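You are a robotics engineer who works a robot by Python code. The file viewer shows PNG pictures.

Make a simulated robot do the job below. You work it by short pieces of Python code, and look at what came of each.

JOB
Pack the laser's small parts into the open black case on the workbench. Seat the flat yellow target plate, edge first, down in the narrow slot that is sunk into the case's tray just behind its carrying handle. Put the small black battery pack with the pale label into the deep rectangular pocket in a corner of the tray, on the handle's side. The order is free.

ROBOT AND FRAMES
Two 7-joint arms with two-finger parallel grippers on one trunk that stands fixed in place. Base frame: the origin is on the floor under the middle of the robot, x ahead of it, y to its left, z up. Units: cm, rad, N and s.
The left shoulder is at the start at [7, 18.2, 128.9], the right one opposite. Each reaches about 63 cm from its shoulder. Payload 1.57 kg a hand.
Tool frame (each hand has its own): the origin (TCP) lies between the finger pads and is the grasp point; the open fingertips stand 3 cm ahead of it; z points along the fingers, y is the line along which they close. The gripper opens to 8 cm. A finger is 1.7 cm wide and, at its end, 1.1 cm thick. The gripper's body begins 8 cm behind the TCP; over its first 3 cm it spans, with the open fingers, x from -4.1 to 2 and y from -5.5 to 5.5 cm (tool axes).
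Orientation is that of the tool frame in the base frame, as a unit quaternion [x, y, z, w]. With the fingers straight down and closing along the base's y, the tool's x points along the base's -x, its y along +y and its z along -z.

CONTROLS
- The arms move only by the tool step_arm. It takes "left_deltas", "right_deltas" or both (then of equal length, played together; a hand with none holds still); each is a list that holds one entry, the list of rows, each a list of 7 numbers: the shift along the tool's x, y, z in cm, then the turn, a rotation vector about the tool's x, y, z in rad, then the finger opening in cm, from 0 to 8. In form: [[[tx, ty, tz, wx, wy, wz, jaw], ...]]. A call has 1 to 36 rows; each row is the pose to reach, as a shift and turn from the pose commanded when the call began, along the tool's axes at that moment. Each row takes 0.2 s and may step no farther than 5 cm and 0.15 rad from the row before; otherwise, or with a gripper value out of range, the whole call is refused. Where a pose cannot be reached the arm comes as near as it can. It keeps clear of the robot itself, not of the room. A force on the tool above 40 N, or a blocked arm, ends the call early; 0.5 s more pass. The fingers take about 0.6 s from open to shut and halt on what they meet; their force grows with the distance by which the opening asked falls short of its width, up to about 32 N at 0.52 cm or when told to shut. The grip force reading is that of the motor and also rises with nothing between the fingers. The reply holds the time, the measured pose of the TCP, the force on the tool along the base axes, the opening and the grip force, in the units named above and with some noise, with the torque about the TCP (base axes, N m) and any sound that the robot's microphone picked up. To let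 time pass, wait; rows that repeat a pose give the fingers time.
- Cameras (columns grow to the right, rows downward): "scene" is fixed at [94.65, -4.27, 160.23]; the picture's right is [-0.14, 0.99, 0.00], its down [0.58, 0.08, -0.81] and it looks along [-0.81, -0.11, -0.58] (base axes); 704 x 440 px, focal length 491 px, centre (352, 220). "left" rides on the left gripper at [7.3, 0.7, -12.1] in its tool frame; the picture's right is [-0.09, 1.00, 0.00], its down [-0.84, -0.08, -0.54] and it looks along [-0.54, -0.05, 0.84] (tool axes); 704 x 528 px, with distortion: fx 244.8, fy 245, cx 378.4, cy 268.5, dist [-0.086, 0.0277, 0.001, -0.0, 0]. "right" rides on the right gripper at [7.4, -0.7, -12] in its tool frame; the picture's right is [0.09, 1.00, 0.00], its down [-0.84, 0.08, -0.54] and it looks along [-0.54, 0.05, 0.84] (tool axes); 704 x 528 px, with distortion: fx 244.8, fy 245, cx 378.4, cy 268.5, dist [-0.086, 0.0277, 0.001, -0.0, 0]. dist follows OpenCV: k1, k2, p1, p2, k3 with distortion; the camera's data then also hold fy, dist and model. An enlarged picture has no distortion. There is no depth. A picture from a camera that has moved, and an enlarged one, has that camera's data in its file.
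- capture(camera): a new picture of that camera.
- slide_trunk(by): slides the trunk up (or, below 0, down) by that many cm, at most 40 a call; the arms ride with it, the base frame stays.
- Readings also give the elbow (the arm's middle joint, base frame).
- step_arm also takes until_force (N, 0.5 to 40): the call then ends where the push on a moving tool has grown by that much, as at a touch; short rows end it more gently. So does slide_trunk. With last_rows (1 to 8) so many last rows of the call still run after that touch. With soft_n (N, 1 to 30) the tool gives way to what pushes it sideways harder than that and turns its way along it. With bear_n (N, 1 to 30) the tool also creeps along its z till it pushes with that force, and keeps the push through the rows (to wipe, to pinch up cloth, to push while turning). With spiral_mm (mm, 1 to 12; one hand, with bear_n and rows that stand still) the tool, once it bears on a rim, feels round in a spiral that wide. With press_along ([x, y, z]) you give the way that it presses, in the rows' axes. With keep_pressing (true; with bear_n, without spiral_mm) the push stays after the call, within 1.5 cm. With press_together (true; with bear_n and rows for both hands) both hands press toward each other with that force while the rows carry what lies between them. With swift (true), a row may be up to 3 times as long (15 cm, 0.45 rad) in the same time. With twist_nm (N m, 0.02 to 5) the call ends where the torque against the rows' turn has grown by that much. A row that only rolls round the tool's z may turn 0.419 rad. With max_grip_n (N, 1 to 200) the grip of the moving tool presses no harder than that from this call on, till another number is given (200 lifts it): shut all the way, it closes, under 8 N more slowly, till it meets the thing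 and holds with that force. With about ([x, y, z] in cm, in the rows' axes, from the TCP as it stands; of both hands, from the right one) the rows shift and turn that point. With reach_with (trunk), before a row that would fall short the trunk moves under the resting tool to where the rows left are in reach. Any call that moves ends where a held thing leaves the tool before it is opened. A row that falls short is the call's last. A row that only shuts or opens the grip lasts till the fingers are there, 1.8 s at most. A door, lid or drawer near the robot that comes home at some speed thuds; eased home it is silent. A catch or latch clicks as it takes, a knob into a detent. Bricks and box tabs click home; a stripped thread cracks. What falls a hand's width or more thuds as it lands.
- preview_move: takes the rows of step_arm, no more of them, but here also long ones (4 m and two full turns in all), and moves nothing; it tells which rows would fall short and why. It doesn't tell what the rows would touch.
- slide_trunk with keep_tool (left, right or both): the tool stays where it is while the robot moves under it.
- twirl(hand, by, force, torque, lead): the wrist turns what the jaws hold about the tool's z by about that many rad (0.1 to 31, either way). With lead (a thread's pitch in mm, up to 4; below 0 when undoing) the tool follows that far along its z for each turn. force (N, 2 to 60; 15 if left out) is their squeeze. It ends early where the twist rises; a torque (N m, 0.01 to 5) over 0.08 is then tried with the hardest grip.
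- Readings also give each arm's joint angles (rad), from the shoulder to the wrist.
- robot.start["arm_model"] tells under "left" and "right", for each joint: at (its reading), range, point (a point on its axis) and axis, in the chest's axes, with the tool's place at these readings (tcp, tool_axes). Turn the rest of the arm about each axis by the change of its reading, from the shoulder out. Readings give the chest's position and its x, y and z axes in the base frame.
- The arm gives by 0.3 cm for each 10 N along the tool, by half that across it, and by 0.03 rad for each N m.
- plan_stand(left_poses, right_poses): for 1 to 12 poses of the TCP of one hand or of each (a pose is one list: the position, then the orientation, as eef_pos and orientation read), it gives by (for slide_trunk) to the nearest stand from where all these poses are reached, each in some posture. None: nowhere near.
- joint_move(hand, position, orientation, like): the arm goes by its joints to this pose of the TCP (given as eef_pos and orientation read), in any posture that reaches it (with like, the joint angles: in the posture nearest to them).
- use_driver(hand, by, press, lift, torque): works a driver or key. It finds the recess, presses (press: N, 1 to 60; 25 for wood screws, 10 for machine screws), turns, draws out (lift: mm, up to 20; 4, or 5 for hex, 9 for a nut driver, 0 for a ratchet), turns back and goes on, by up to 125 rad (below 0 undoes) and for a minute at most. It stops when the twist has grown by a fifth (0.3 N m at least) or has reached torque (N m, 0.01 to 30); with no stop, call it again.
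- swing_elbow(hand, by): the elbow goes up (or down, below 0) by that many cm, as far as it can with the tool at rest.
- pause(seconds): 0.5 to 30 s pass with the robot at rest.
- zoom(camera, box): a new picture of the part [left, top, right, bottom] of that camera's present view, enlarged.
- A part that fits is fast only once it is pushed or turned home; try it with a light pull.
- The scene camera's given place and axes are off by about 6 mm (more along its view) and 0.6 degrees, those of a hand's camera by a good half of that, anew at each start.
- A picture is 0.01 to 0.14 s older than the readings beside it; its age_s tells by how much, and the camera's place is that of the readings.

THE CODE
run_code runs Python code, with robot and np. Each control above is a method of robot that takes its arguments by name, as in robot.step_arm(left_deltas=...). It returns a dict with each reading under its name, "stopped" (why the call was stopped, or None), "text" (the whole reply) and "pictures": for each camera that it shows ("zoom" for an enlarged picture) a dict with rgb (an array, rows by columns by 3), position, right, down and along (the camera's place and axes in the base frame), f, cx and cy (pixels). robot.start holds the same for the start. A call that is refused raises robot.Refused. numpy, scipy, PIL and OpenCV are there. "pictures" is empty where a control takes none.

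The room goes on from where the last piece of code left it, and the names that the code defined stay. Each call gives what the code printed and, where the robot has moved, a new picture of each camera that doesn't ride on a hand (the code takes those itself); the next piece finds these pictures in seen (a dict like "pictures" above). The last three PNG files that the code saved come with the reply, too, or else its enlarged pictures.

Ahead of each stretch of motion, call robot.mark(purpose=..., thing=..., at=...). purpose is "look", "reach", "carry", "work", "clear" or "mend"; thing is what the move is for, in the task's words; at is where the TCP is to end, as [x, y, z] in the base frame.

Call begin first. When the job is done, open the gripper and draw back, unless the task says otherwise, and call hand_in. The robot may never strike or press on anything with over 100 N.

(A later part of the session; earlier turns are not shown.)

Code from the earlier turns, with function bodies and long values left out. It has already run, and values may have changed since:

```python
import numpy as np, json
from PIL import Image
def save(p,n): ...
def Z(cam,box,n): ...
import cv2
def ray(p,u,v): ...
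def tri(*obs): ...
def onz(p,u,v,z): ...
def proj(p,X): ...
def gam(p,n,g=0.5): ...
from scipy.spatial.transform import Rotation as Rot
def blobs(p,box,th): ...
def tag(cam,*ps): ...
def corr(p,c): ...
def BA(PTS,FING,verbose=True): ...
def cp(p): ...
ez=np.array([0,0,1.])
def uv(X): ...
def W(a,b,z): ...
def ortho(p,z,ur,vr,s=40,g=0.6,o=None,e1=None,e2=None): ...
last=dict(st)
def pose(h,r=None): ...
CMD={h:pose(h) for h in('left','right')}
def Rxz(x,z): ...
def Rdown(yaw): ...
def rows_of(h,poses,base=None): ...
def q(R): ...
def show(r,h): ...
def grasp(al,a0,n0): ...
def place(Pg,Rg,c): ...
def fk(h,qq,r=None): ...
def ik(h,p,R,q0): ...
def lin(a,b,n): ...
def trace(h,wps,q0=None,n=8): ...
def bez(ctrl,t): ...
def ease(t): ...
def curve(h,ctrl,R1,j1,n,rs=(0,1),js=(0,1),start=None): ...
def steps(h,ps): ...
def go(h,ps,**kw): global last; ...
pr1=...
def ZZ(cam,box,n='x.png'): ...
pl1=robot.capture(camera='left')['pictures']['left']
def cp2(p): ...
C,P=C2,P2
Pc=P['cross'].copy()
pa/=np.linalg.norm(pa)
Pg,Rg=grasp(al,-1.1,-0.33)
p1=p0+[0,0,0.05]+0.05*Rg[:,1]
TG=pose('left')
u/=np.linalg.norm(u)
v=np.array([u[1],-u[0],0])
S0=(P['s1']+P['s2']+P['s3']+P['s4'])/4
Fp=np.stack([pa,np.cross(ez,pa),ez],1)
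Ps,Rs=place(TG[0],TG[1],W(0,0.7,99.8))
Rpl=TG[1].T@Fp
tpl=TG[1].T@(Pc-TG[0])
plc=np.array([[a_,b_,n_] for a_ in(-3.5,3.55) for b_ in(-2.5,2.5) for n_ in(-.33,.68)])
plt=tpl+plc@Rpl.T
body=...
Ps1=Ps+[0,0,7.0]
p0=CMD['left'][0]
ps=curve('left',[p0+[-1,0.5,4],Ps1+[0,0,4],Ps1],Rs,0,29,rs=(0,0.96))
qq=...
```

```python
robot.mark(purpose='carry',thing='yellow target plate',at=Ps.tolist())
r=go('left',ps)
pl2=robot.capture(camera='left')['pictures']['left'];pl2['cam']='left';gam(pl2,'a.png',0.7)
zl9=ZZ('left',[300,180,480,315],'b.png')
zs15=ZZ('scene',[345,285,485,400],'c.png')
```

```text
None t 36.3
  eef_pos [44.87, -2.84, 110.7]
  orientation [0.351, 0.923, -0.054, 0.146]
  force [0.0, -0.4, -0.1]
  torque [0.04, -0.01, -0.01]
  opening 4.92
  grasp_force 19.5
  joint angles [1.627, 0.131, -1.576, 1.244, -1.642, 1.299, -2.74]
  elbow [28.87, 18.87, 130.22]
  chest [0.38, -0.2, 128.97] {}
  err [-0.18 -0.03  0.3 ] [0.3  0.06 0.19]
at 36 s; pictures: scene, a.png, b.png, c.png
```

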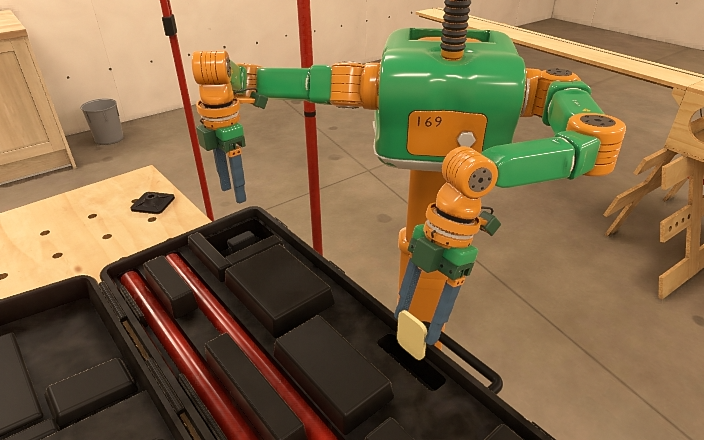

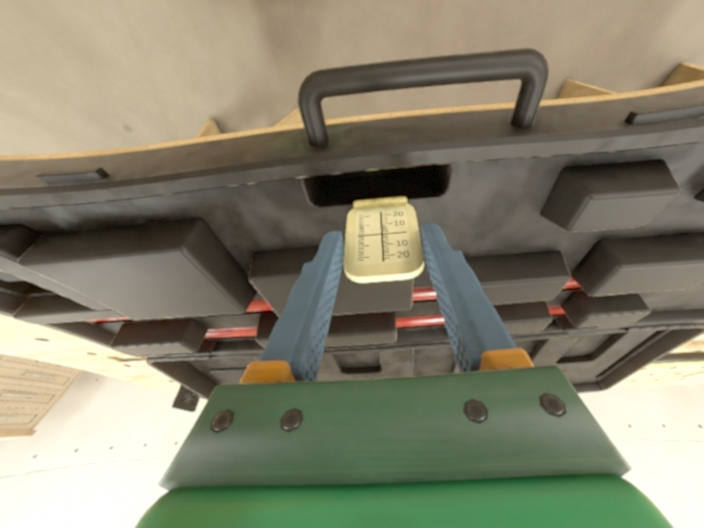

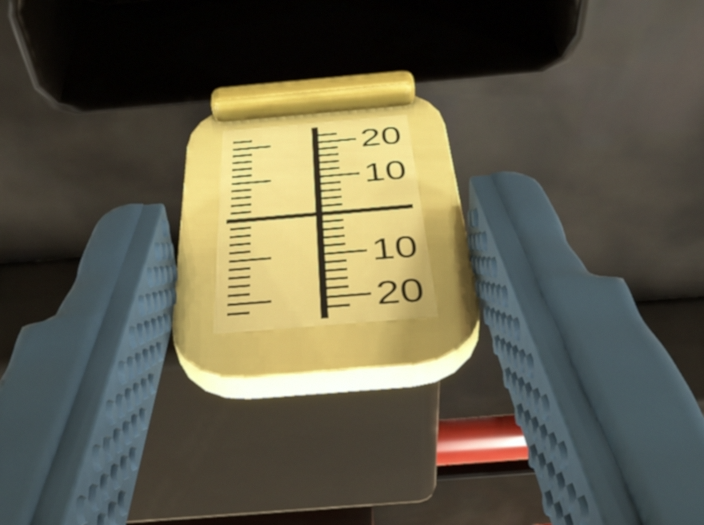

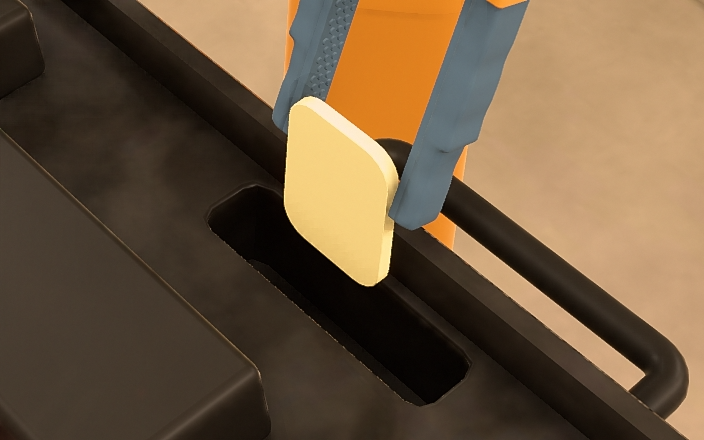

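```python
zl10=ZZ('left',[280,130,480,260],'x.png')
ims=[ortho(p,100.82,(-9,9),(-6,4),s=36,g=0.55) for p in(zl10,zs15)]
Image.fromarray(np.vstack(ims)).save('a.png')
tl,Rl=pose('left')
def outline(n_):
    o=[];rr=1.25
    for ca,cb,t0 in((2.25,1.25,0),(-2.25,1.25,90),(-2.25,-1.25,180),(2.25,-1.25,270)):
        for t in np.radians(t0+np.arange(0,91,15)): o.append([ca+rr*np.cos(t),cb+rr*np.sin(t),n_])
    return np.array(o)
def overlay(p,tl,Rl,n):
    im=cv2.resize(np.asarray(p['rgb']).astype(np.uint8),None,fx=1.5,fy=1.5)
    for n_,col in((-.33,(255,0,0)),(.33,(0,160,255))):
        X_=tl+(tpl+outline(n_)@Rpl.T)@Rl.T
        cv2.polylines(im,[(proj(cp(p),X_)*1.5).round().astype(np.int32)],True,col,1)
    Image.fromarray(im).save(n)
overlay(zs15,tl,Rl,'b.png')
print('plate centre',uv(tl+Rl@tpl),'axes',(Rl@Rpl).T@np.stack([u,v,ez],1))
```

```text
plate centre [ -0.13   0.57 107.09] axes [[ 0. -0. -1.]
 [-1.  0. -0.]
 [-0. -1.  0.]]
at 36 s; pictures: x.png, a.png, b.png
```

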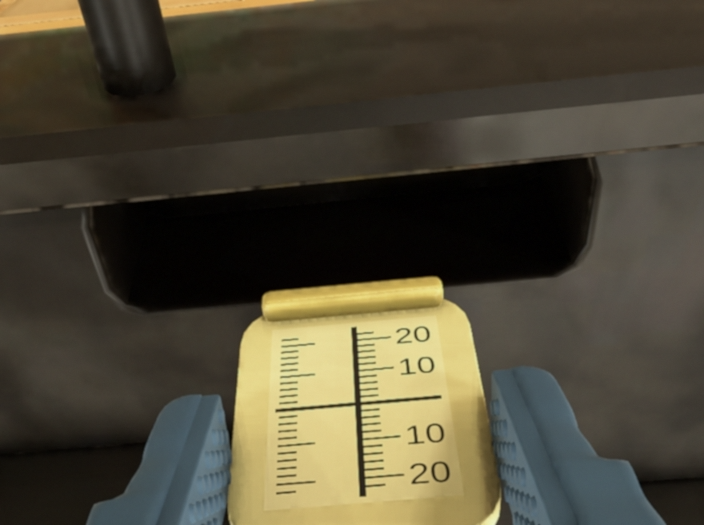

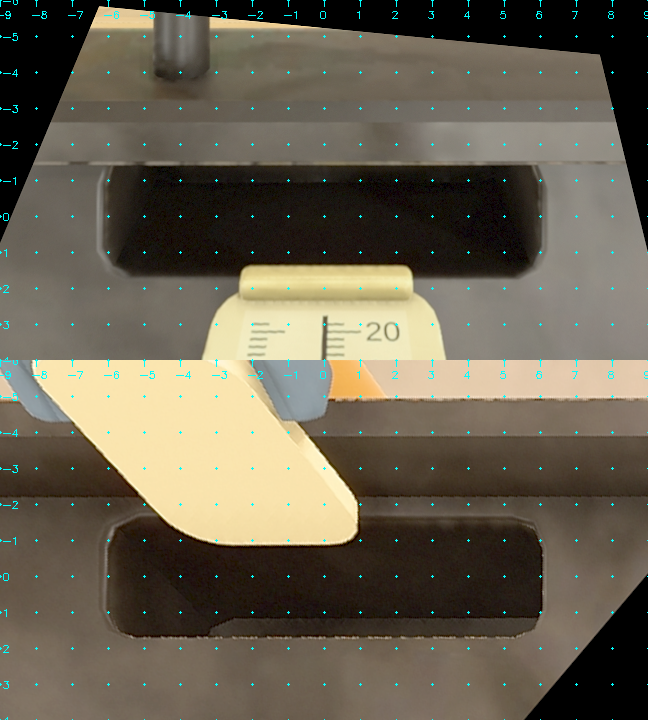

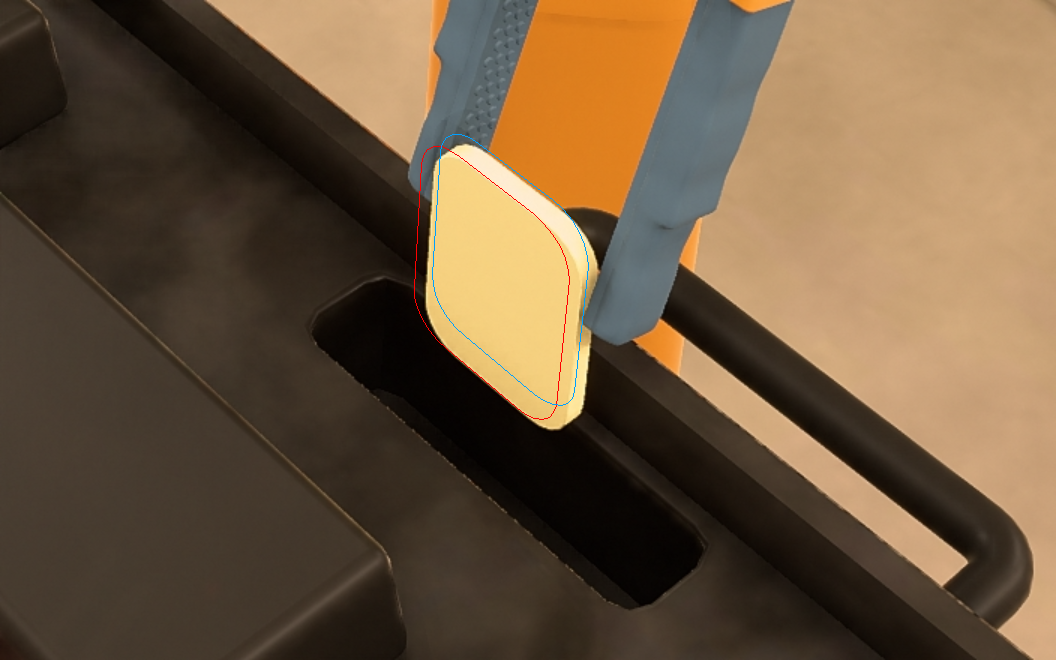

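```python
p0=CMD['left'][0].copy()
dz=np.r_[np.full(12,0.5),0.3,0.2,np.full(16,0.1)].cumsum()
ps=[(p0+0.17*v*min(1,d/1.5)-d*ez,Rs,0) for d in dz]
robot.mark(purpose='carry',thing='yellow target plate',at=Ps.tolist())
r=go('left',ps,until_force=3.0)
tl,Rl=pose('left');print('plate centre',uv(tl+Rl@tpl))
zl11=ZZ('left',[300,180,480,315],'a.png')
zs16=ZZ('scene',[345,305,485,410],'b.png')
```

```text
stopped in row 24 (left hand): the force on the tool changed by as much as was asked; the commanded pose now lies on the row's line, as far along as the tool got t 41.5
  eef_pos [45.11, -2.87, 103.44]
  orientation [0.351, 0.923, -0.056, 0.146]
  force [-0.2, 0.2, 1.7]
  torque [0.01, 0.02, 0.0]
  opening 4.92
  grasp_force 19.4
  joint angles [1.463, 0.106, -1.667, 1.183, -1.751, 1.138, -2.747]
  elbow [28.68, 18.14, 126.28]
  chest [0.37, -0.19, 128.97] {}
  err [-0.07  0.05  1.14] [0.09 0.14 0.15]
time_s: 41.5
left_eef_pos: [45.11, -2.87, 103.44]
left_orientation: [0.351, 0.923, -0.056, 0.146]
left_force: [-0.2, 0.2, 1.7]
left_torque: [0.01, 0.02, 0.0]
left_opening: 4.92
left_grasp_force: 19.4
left_joint angles: [1.463, 0.106, -1.667, 1.183, -1.751, 1.138, -2.747]
left_elbow: [28.68, 18.14, 126.28]
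right_eef_pos: [20.4, -38.37, 114.7]
right_orientation: [0.356, 0.935, 0.001, 0.0]
right_force: [-0.4, -1.1, -0.2]
right_torque: [-0.01, -0.04, 0.0]
right_opening: 4.59
right_grasp_force: 0.0
right_joint angles: [-1.133, 1.22, 1.595, 2.096, -1.477, 2.021, -2.22]
right_elbow: [2.06, -39.46, 126.86]
left joints allow a turn about the tool's z of: [0.175, -6.109]
trunk travel left (down, up): [-92.7, 1.3]
chest position: [0.37, -0.19, 128.97]
chest axes: [[1.0, 0.0, -0.0019], [0.0, 1.0, 0.0019], [0.0019, -0.0019, 1.0]]
stopped in row 24 (left hand): the force on the tool changed by as much as was asked; the commanded pose now lies on the row's line, as far along as the tool got
plate centre [-0.01  0.78 99.84]
at 42 s; pictures: scene, a.png, b.png
```

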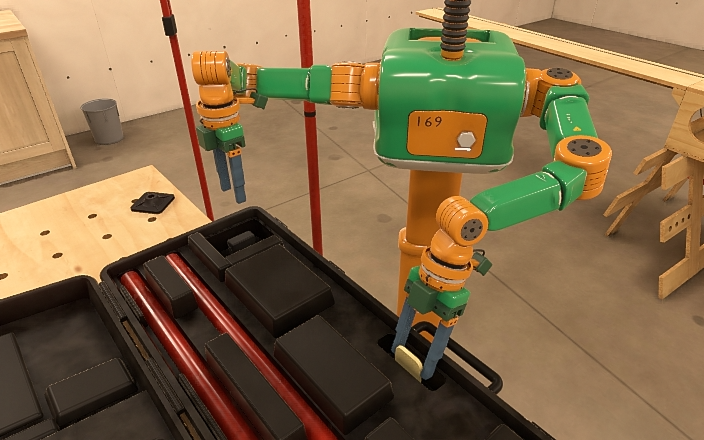

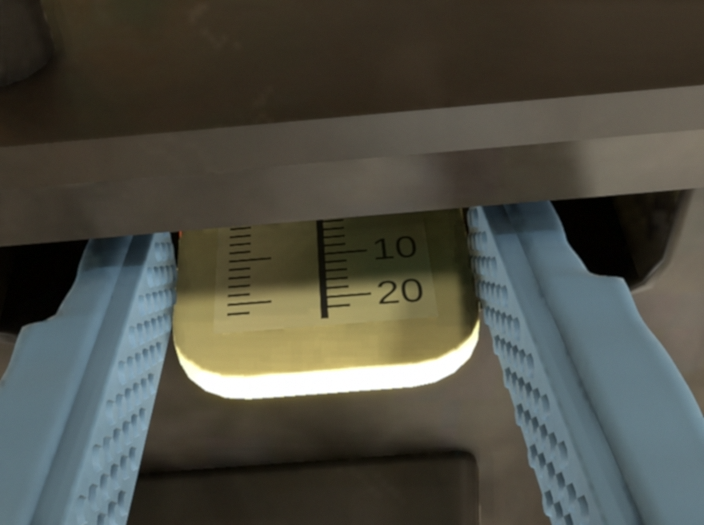

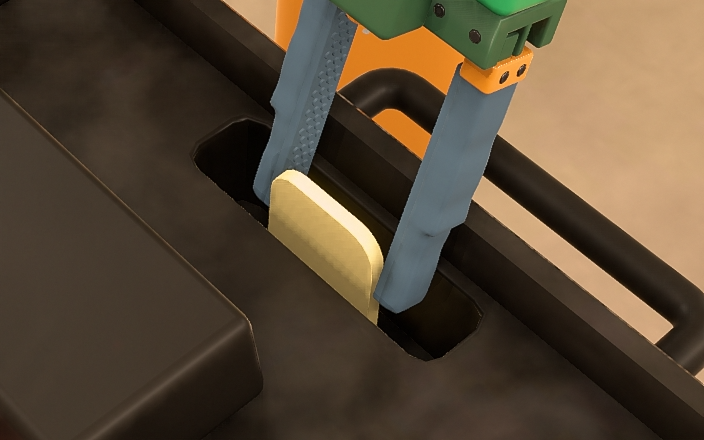

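```python
p0=np.array([CMD['left'][0][0],CMD['left'][0][1],103.2]);CMD['left']=(p0,Rs)
Pup=p0+[0,0,13]-4*v
ps=[(p0,Rs,5.3),(p0,Rs,5.9),(p0,Rs,6.5)]+curve('left',[p0+[0,0,7],Pup],Rs,7.0,7,js=(0.4,1),start=(p0,Rs,6.5))
pv=robot.preview_move(left_deltas=[rows_of('left',ps)])['text'];print(pv)
if pv.startswith('every'):
    robot.mark(purpose='clear',thing='yellow target plate',at=Pup.tolist())
    r=go('left',ps)
    pl3=robot.capture(camera='left')['pictures']['left'];pl3['cam']='left';gam(pl3,'a.png',0.7)
    zs17=ZZ('scene',[345,305,485,410],'b.png')
    zs18=ZZ('scene',[180,195,310,285],'c.png')
```

```text
every row is in reach
None t 44.3
  eef_pos [42.21, -0.1, 116.46]
  orientation [0.351, 0.923, -0.056, 0.148]
  force [-0.4, 0.0, 0.2]
  torque [0.03, -0.01, 0.0]
  opening 6.92
  grasp_force 0.1
  joint angles [1.763, 0.297, -1.494, 1.504, -1.548, 1.433, -2.642]
  elbow [28.14, 22.4, 133.23]
  chest [0.36, -0.17, 128.97] {}
  err [0.02 0.16 0.26] [ 0.01 -0.07  0.17]
at 44 s; pictures: scene, a.png, b.png, c.png
```

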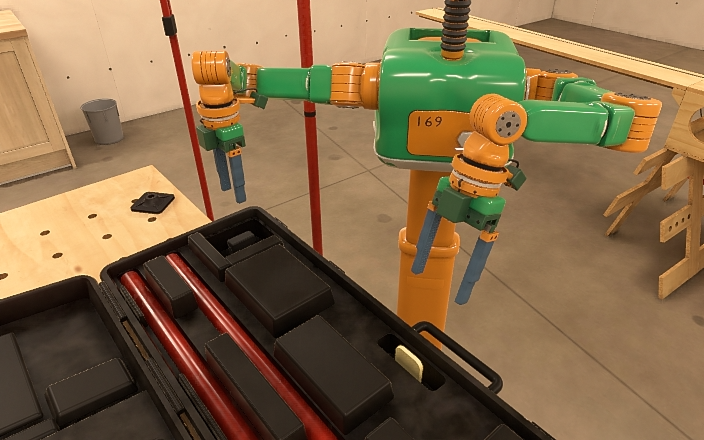

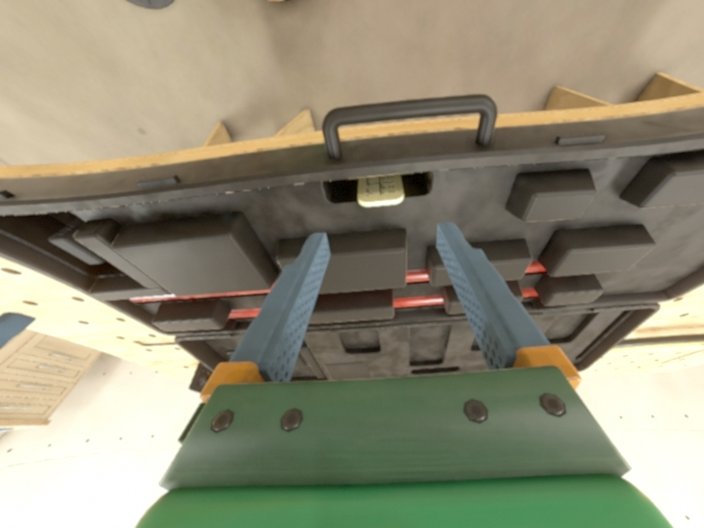

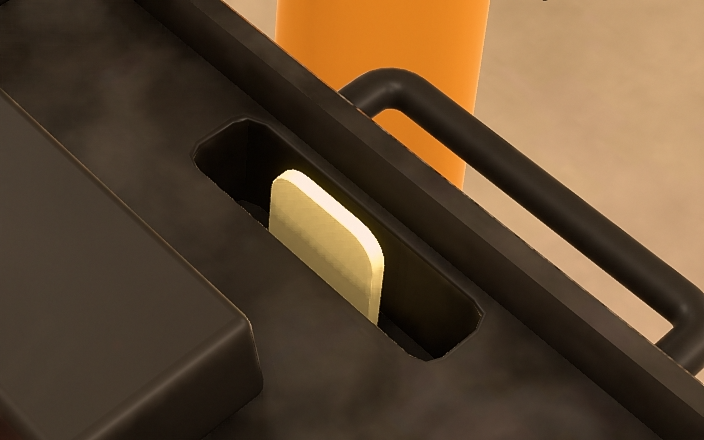

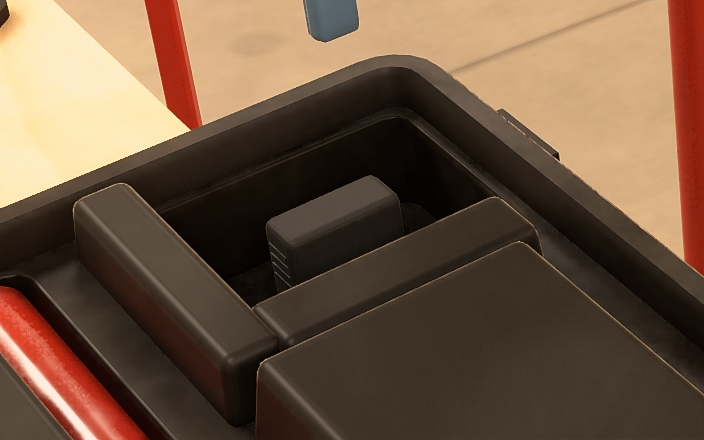

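```python
Image.fromarray(ortho(pl2,100.82,(-5,56),(-8,30),s=12,g=0.6)).save('x.png')
Image.fromarray(np.vstack([ortho(p,100.82,(-5,58),(-8,20),s=12,g=0.6) for p in(pl1,pl3,pr1)])).save('a.png')
z=ZZ('left',[300,140,460,240],'b.png')
z=ZZ('right',[300,100,480,270],'c.png');gam(z,'c.png',0.7)
```

```text
at 44 s; pictures: a.png, b.png, c.png
```

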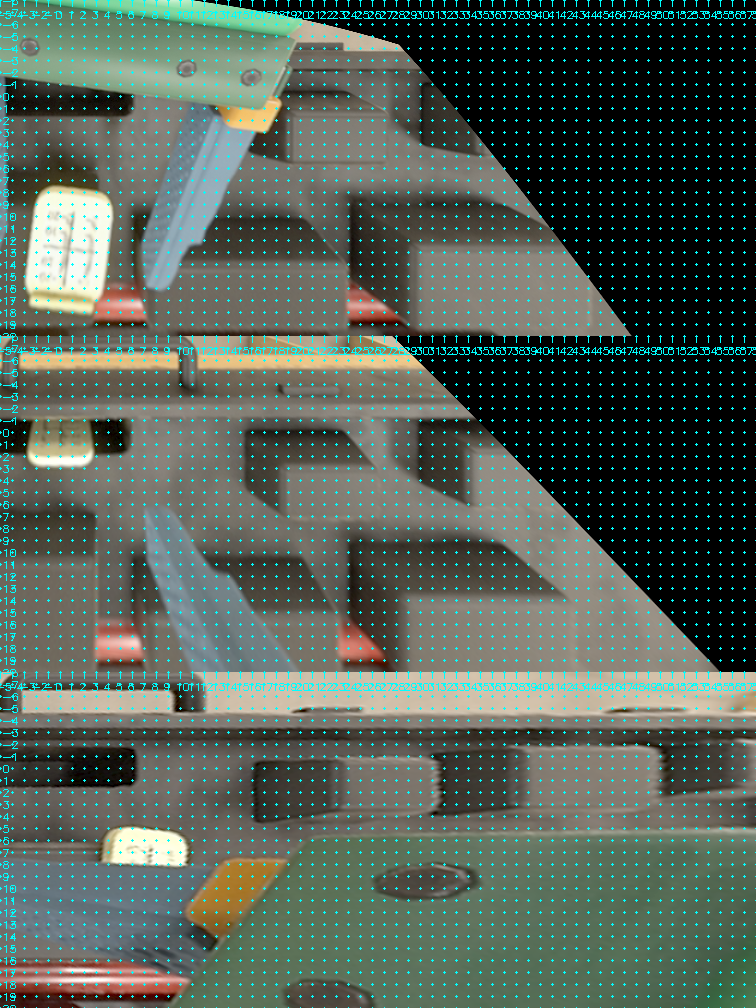

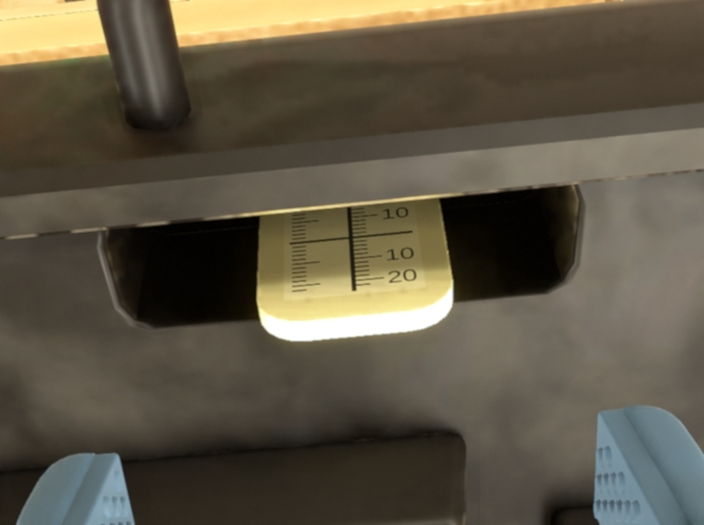

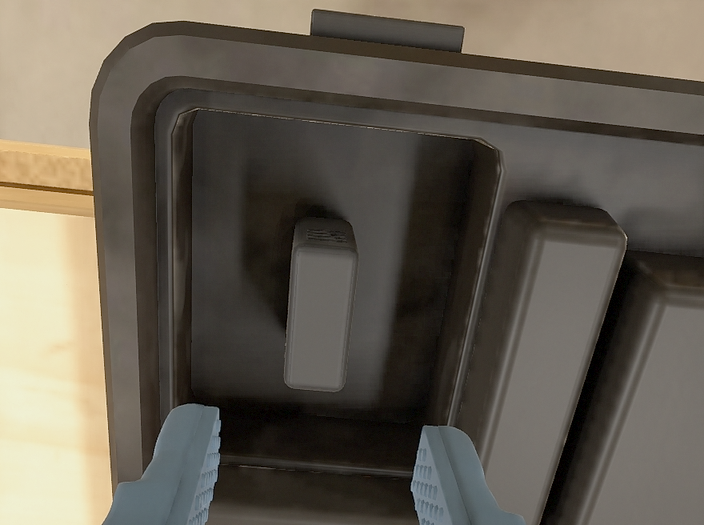

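Request:
hand_in()

```text
Handed in.
```

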